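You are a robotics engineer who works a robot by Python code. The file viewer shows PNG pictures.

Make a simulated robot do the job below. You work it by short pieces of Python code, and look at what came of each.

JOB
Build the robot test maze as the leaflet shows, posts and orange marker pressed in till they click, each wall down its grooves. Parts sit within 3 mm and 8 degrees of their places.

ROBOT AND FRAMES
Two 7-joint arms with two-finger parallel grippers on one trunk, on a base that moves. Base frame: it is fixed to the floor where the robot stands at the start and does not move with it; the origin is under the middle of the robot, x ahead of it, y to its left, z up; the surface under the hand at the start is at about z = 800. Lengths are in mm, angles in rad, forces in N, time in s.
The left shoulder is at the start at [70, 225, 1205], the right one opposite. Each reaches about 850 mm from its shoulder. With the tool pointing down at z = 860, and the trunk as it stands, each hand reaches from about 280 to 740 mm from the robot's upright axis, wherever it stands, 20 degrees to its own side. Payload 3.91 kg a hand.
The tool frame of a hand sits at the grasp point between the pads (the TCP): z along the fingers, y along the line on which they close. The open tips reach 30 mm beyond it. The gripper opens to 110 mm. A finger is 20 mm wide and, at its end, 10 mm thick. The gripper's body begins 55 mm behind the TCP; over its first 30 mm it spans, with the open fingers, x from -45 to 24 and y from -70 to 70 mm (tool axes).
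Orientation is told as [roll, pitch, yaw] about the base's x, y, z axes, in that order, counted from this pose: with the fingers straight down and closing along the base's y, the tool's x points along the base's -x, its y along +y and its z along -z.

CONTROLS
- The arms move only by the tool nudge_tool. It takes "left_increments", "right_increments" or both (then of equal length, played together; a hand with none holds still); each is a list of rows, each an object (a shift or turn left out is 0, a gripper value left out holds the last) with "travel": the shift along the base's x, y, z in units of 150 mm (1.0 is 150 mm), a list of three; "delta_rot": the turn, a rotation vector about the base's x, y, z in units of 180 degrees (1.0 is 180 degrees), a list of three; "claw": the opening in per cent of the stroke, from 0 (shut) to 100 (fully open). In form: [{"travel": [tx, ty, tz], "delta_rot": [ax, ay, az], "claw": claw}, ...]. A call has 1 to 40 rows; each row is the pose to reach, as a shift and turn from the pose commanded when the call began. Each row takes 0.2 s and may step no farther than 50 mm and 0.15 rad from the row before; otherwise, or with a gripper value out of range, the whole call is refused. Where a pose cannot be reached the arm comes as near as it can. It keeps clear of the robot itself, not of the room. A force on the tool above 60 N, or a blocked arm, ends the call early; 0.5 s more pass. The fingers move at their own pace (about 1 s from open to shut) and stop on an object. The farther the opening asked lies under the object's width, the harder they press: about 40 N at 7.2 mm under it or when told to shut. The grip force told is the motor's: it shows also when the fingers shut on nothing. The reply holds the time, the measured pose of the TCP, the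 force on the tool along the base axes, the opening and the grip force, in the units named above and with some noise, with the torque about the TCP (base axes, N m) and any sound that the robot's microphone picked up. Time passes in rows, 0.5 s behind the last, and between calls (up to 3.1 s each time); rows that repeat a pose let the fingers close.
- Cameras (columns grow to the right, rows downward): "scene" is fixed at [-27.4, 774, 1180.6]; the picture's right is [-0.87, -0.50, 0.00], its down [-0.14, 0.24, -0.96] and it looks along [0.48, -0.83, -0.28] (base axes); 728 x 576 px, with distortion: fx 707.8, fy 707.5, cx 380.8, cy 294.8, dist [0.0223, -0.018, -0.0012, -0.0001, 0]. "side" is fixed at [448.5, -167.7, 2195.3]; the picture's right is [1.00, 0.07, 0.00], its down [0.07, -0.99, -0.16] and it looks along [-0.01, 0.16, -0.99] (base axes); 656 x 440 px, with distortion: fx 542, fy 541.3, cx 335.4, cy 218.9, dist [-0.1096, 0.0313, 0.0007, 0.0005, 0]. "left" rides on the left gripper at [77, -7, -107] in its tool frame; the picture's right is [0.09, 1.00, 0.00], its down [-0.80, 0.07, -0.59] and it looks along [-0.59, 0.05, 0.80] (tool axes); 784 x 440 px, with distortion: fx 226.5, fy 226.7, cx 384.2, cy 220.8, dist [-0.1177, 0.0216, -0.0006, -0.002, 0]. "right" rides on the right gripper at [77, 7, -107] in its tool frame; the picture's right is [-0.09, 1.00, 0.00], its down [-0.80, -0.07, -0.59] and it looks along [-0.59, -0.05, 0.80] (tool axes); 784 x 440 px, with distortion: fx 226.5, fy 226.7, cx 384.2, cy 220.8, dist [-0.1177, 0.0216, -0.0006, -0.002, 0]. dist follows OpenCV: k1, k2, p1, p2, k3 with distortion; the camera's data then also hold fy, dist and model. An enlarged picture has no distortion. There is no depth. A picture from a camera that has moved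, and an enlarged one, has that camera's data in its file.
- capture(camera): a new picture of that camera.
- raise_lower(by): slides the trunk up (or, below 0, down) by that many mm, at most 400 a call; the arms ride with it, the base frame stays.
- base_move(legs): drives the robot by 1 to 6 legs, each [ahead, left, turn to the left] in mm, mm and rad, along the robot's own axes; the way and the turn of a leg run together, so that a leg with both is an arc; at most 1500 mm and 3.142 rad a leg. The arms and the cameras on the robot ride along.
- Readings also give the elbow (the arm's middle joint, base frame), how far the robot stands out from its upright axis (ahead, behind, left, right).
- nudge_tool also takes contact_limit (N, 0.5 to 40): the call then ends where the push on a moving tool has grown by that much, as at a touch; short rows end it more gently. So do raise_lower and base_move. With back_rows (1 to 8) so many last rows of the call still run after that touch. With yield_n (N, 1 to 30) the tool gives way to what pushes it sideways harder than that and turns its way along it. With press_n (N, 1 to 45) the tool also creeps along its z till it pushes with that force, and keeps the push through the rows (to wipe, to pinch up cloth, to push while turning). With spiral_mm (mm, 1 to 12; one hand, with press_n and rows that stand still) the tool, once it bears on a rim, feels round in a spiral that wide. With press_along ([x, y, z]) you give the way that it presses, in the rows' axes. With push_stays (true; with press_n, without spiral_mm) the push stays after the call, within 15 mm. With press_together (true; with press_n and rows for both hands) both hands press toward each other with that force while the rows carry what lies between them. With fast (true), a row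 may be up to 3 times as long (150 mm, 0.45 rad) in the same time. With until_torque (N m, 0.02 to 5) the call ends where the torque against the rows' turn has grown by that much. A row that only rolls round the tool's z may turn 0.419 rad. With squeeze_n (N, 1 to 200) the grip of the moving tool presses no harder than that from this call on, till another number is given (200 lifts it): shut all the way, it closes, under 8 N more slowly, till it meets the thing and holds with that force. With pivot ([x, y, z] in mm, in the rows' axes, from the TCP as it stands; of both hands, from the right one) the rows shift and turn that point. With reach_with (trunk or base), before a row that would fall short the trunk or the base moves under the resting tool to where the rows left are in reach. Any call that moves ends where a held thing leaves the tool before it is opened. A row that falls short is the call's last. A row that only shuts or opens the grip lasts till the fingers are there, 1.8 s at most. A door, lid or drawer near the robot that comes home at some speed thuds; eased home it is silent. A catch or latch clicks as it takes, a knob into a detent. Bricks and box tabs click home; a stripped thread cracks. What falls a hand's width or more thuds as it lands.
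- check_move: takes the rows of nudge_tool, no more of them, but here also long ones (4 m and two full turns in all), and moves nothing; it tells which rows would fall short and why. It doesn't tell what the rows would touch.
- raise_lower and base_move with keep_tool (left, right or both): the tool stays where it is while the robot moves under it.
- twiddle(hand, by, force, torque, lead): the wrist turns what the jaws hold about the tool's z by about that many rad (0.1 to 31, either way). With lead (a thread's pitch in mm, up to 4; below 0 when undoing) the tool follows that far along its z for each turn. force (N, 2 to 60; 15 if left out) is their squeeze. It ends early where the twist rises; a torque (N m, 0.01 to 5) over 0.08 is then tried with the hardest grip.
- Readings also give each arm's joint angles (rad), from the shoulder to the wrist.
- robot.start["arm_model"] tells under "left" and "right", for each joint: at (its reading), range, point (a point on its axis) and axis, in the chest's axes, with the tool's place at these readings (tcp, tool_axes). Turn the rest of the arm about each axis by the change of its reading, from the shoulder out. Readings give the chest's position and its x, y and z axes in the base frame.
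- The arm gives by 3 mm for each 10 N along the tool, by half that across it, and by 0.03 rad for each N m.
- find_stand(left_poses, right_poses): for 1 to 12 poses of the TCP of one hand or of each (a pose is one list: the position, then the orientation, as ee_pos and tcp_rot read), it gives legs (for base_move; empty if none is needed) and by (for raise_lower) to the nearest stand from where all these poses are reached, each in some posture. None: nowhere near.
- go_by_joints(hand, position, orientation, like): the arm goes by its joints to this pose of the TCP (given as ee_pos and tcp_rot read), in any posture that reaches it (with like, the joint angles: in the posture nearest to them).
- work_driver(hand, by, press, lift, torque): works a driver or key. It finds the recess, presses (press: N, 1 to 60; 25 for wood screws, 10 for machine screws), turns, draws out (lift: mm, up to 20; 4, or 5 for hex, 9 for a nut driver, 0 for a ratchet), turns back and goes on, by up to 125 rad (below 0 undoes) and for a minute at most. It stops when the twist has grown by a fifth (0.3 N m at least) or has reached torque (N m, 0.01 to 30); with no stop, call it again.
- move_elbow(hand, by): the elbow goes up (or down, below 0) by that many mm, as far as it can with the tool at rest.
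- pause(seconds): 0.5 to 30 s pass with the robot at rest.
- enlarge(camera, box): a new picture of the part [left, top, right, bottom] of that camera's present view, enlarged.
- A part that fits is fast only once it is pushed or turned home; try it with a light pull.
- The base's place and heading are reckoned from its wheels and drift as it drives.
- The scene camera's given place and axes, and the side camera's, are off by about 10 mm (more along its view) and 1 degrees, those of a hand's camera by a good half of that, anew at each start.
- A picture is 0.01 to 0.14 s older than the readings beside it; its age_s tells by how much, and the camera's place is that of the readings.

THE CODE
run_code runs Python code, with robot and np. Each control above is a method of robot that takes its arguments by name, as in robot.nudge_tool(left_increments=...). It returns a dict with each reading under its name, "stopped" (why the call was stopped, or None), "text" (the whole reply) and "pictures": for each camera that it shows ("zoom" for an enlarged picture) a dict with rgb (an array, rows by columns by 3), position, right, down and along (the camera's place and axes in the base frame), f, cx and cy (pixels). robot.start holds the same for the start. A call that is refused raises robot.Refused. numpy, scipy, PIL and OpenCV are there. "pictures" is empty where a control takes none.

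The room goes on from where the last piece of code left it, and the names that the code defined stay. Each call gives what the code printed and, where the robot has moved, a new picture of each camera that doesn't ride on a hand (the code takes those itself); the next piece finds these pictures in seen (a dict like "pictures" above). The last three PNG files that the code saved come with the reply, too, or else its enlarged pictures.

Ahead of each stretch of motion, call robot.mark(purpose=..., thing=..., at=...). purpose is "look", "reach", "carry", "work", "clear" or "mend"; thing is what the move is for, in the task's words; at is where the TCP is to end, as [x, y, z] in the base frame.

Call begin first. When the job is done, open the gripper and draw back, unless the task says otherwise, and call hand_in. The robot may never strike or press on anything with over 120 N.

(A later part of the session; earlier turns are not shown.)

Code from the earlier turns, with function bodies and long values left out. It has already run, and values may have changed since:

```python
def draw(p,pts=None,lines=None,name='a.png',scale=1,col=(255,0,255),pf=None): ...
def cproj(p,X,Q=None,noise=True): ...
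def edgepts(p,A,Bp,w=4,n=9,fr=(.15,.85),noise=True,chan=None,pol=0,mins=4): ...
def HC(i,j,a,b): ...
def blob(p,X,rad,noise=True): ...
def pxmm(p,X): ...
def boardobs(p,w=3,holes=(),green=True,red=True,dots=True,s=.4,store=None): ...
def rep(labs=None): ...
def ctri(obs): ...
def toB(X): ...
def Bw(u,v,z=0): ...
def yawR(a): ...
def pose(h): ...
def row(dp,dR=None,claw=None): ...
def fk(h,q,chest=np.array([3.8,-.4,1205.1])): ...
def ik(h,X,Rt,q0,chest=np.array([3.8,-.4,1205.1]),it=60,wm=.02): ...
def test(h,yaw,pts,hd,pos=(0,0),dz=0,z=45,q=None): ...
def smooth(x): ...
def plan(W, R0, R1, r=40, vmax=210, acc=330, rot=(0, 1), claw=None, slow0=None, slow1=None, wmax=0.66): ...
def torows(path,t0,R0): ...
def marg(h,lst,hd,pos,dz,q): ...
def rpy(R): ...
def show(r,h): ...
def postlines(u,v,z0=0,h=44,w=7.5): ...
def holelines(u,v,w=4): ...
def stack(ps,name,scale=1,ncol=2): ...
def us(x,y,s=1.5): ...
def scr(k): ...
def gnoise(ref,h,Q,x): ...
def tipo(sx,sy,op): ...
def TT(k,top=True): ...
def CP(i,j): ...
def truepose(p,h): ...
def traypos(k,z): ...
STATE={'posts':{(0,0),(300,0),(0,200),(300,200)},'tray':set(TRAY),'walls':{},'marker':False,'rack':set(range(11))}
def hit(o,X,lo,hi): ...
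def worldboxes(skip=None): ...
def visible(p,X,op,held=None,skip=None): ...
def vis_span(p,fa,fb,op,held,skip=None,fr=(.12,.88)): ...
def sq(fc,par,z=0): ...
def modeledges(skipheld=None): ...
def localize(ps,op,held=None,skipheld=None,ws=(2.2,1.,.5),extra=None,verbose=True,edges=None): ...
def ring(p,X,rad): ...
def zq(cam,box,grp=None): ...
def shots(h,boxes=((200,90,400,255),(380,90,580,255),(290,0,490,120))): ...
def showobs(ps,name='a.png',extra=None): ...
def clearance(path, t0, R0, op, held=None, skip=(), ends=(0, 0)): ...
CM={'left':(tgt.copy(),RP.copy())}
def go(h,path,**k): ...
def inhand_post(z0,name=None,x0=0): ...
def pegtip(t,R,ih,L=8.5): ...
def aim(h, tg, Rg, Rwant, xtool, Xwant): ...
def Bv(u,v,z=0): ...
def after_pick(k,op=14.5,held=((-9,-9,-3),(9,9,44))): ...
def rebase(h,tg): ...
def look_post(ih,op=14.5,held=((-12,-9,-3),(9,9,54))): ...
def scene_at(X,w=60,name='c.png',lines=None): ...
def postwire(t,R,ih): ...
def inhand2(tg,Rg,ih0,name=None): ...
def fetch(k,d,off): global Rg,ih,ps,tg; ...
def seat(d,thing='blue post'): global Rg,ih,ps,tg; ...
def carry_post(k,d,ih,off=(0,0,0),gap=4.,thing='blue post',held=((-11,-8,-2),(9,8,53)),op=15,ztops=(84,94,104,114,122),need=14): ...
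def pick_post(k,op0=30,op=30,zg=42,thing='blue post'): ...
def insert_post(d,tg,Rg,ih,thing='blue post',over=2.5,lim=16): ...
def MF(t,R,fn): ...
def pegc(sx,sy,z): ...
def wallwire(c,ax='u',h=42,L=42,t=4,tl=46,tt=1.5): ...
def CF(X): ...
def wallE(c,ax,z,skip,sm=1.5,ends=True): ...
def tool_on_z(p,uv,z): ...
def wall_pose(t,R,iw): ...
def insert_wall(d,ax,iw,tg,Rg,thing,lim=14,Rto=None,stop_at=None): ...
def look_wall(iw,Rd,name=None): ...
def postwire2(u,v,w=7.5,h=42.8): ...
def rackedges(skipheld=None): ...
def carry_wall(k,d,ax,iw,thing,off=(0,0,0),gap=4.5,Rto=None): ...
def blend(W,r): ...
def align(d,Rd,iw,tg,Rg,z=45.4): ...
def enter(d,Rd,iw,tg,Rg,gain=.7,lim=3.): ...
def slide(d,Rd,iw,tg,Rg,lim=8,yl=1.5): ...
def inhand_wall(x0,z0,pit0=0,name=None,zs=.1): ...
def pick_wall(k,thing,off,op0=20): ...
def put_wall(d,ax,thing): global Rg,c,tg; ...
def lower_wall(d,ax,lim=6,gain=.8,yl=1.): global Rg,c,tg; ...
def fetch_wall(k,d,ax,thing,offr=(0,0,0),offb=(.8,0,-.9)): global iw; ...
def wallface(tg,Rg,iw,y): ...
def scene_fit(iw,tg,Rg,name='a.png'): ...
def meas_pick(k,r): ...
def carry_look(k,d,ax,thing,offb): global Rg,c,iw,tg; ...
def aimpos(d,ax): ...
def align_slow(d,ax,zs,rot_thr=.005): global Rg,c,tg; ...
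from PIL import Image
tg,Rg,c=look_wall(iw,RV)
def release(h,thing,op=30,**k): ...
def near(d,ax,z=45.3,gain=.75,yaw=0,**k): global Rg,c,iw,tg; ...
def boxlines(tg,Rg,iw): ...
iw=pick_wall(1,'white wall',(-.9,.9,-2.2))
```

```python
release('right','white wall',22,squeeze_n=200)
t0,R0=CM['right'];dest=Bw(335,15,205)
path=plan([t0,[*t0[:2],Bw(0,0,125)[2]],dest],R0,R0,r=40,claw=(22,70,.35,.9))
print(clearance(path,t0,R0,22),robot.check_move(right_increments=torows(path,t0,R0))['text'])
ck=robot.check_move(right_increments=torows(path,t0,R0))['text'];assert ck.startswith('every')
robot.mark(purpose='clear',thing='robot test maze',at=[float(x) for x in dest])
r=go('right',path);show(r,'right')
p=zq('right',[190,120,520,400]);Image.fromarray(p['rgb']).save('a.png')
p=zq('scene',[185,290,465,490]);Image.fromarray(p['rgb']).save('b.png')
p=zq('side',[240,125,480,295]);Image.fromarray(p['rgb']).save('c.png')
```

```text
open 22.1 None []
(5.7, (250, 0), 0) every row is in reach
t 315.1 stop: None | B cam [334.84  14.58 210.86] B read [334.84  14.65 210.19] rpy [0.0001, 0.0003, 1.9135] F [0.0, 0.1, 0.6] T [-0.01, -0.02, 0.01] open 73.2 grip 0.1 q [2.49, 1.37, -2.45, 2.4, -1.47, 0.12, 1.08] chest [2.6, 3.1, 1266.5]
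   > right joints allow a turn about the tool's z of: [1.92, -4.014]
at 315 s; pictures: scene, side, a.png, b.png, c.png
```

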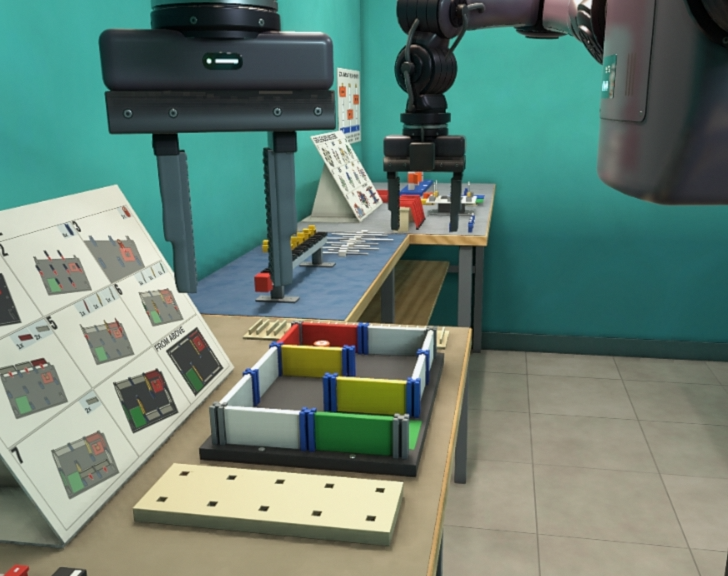

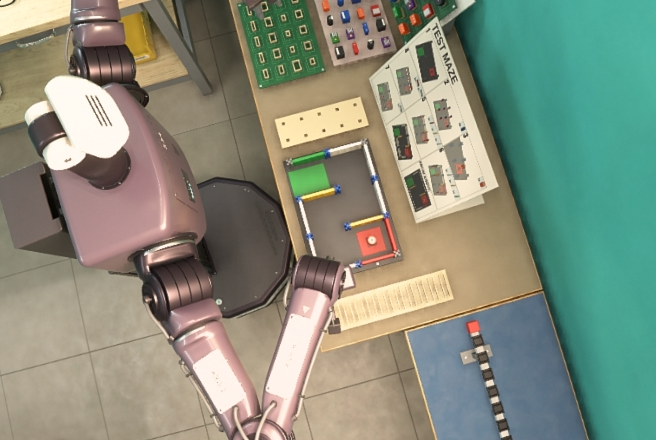

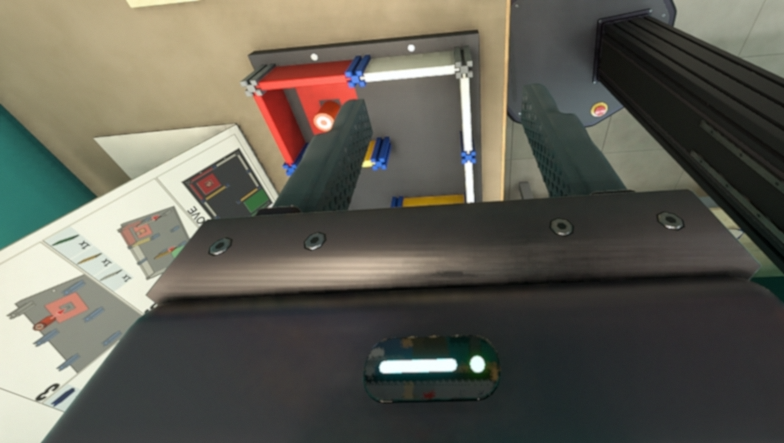

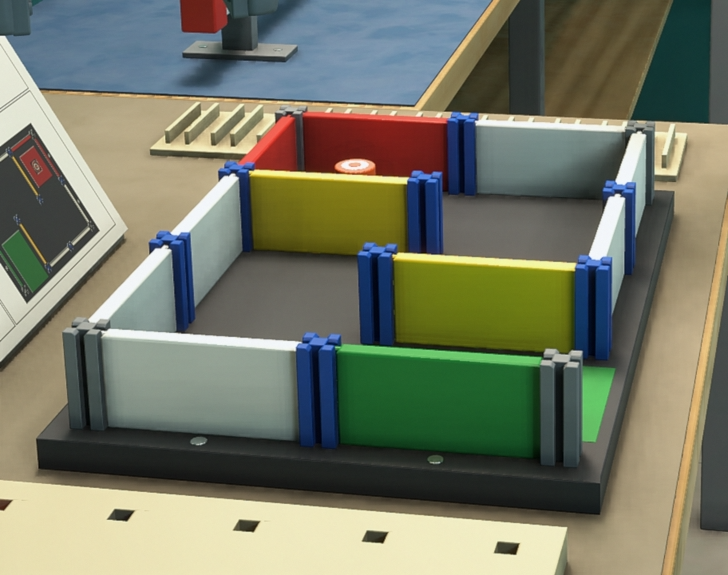

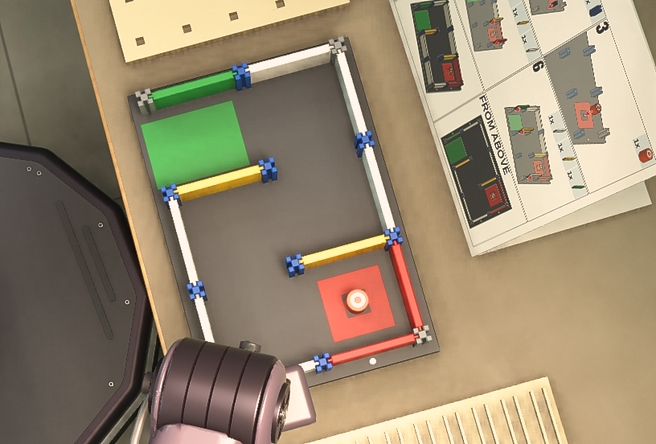

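```python
a=zq('scene',[105,315,230,440]);b=zq('scene',[45,405,135,510])
Image.fromarray(np.hstack([a['rgb'],b['rgb']])).save('a.png')
def postlines(u,v): 
    L=[]
    for z in(0,43.8): L.append([Bw(u+x,v+y,z) for x,y in((-8,-8),(8,-8),(8,8),(-8,8),(-8,-8))])
    return L
def walllines(d,ax):
    e=(41.6,4) if ax=='u' else (4,41.6)
    return [[Bw(d[0]+x*e[0],d[1]+y*e[1],42) for x,y in((-1,-1),(1,-1),(1,1),(-1,1),(-1,-1))]]
L=sum([walllines(d,ax) for d,ax in STATE['walls'].items()],[])+sum([[[Bw(u+x,v+y,43.8) for x,y in((-3,-3),(3,-3),(3,3),(-3,3),(-3,-3))]] for u,v in STATE['posts']],[])
ims=[]
for bx in([200,375,320,470],[300,375,420,470],[235,315,345,402],[335,315,445,402]):
    p=zq('scene',bx);ims.append(np.array(draw(p,lines=L,name=None,scale=1.,pf=cproj)))
Image.fromarray(np.vstack([np.hstack(ims[2:]),np.hstack(ims[:2])])).save('b.png')
print(len(STATE['walls']),STATE['walls'],STATE['rack'])
s0=robot.start['pictures']['side']['rgb'];s1=robot.capture(camera='side')['pictures']['side']['rgb']
Image.fromarray(np.hstack([s0,s1])).save('c.png')
```

```text
11 {(250, 200): 'u', (150, 200): 'u', (50, 200): 'u', (300, 150): 'v', (200, 150): 'v', (0, 150): 'v', (0, 50): 'v', (100, 50): 'v', (300, 50): 'v', (150, 0): 'u', (250, 0): 'u'} set()
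at 315 s; pictures: a.png, b.png, c.png
```

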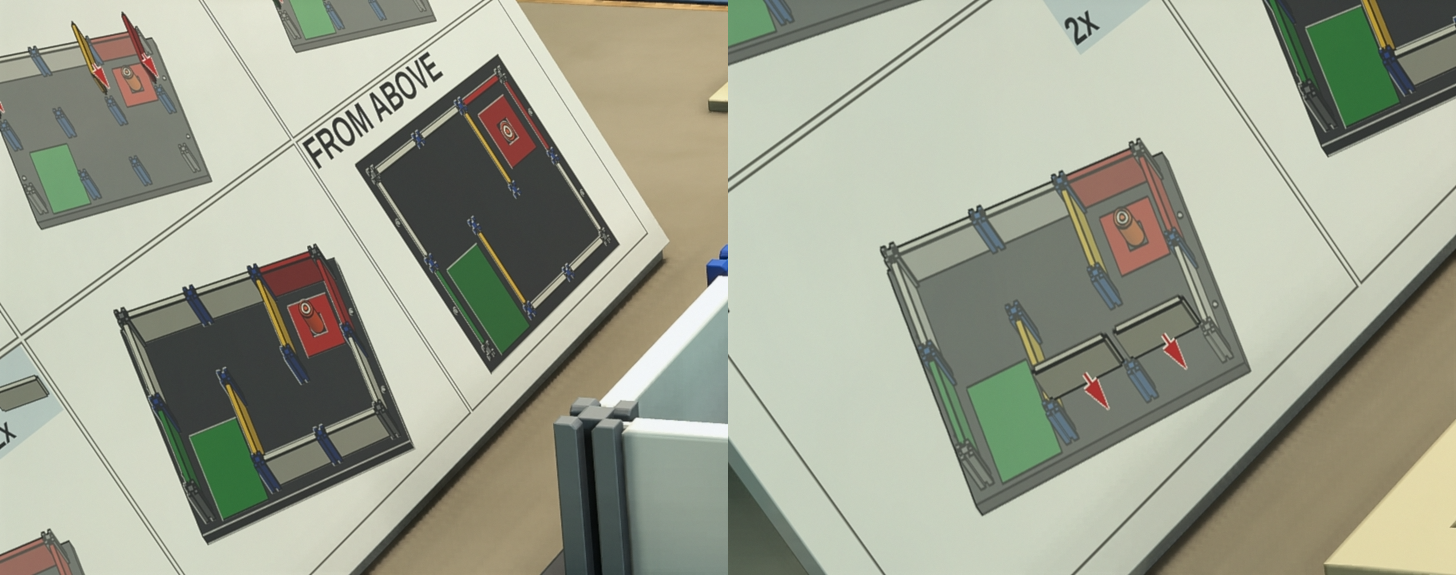

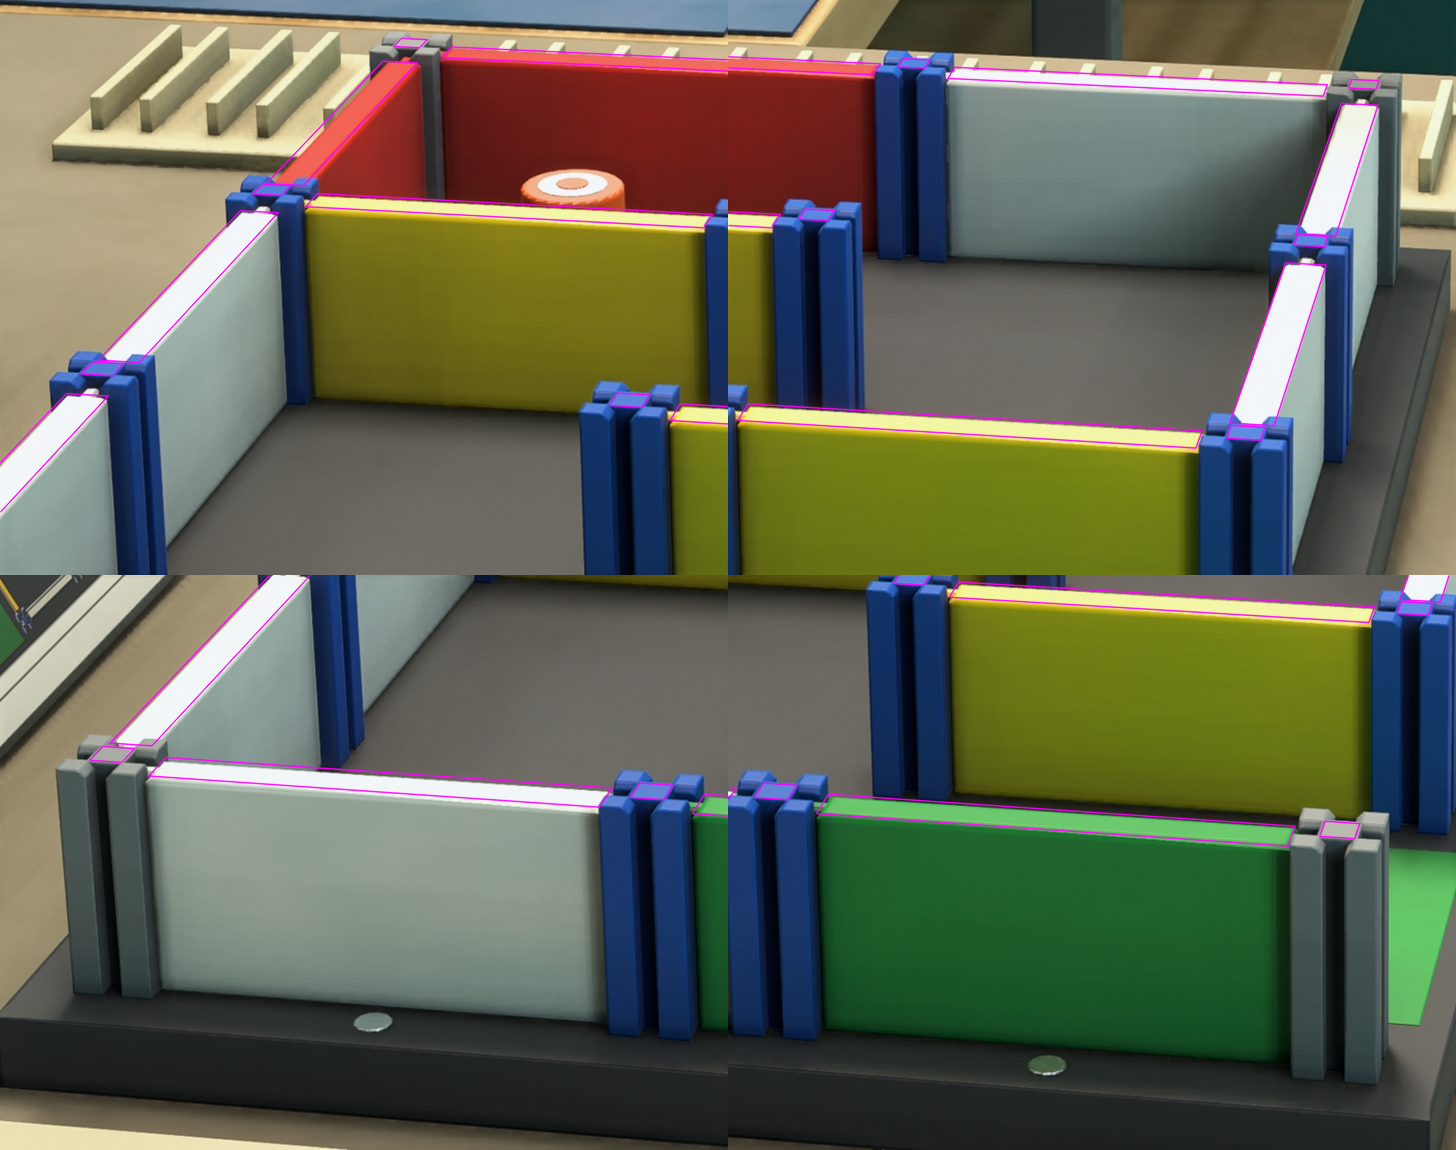

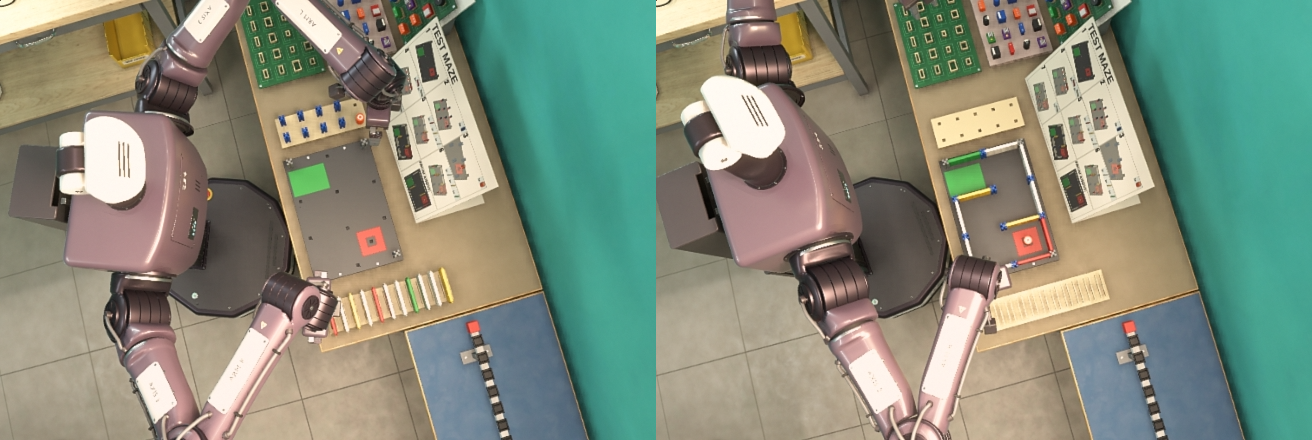

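Request:
hand_in()

```text
Handed in.
```

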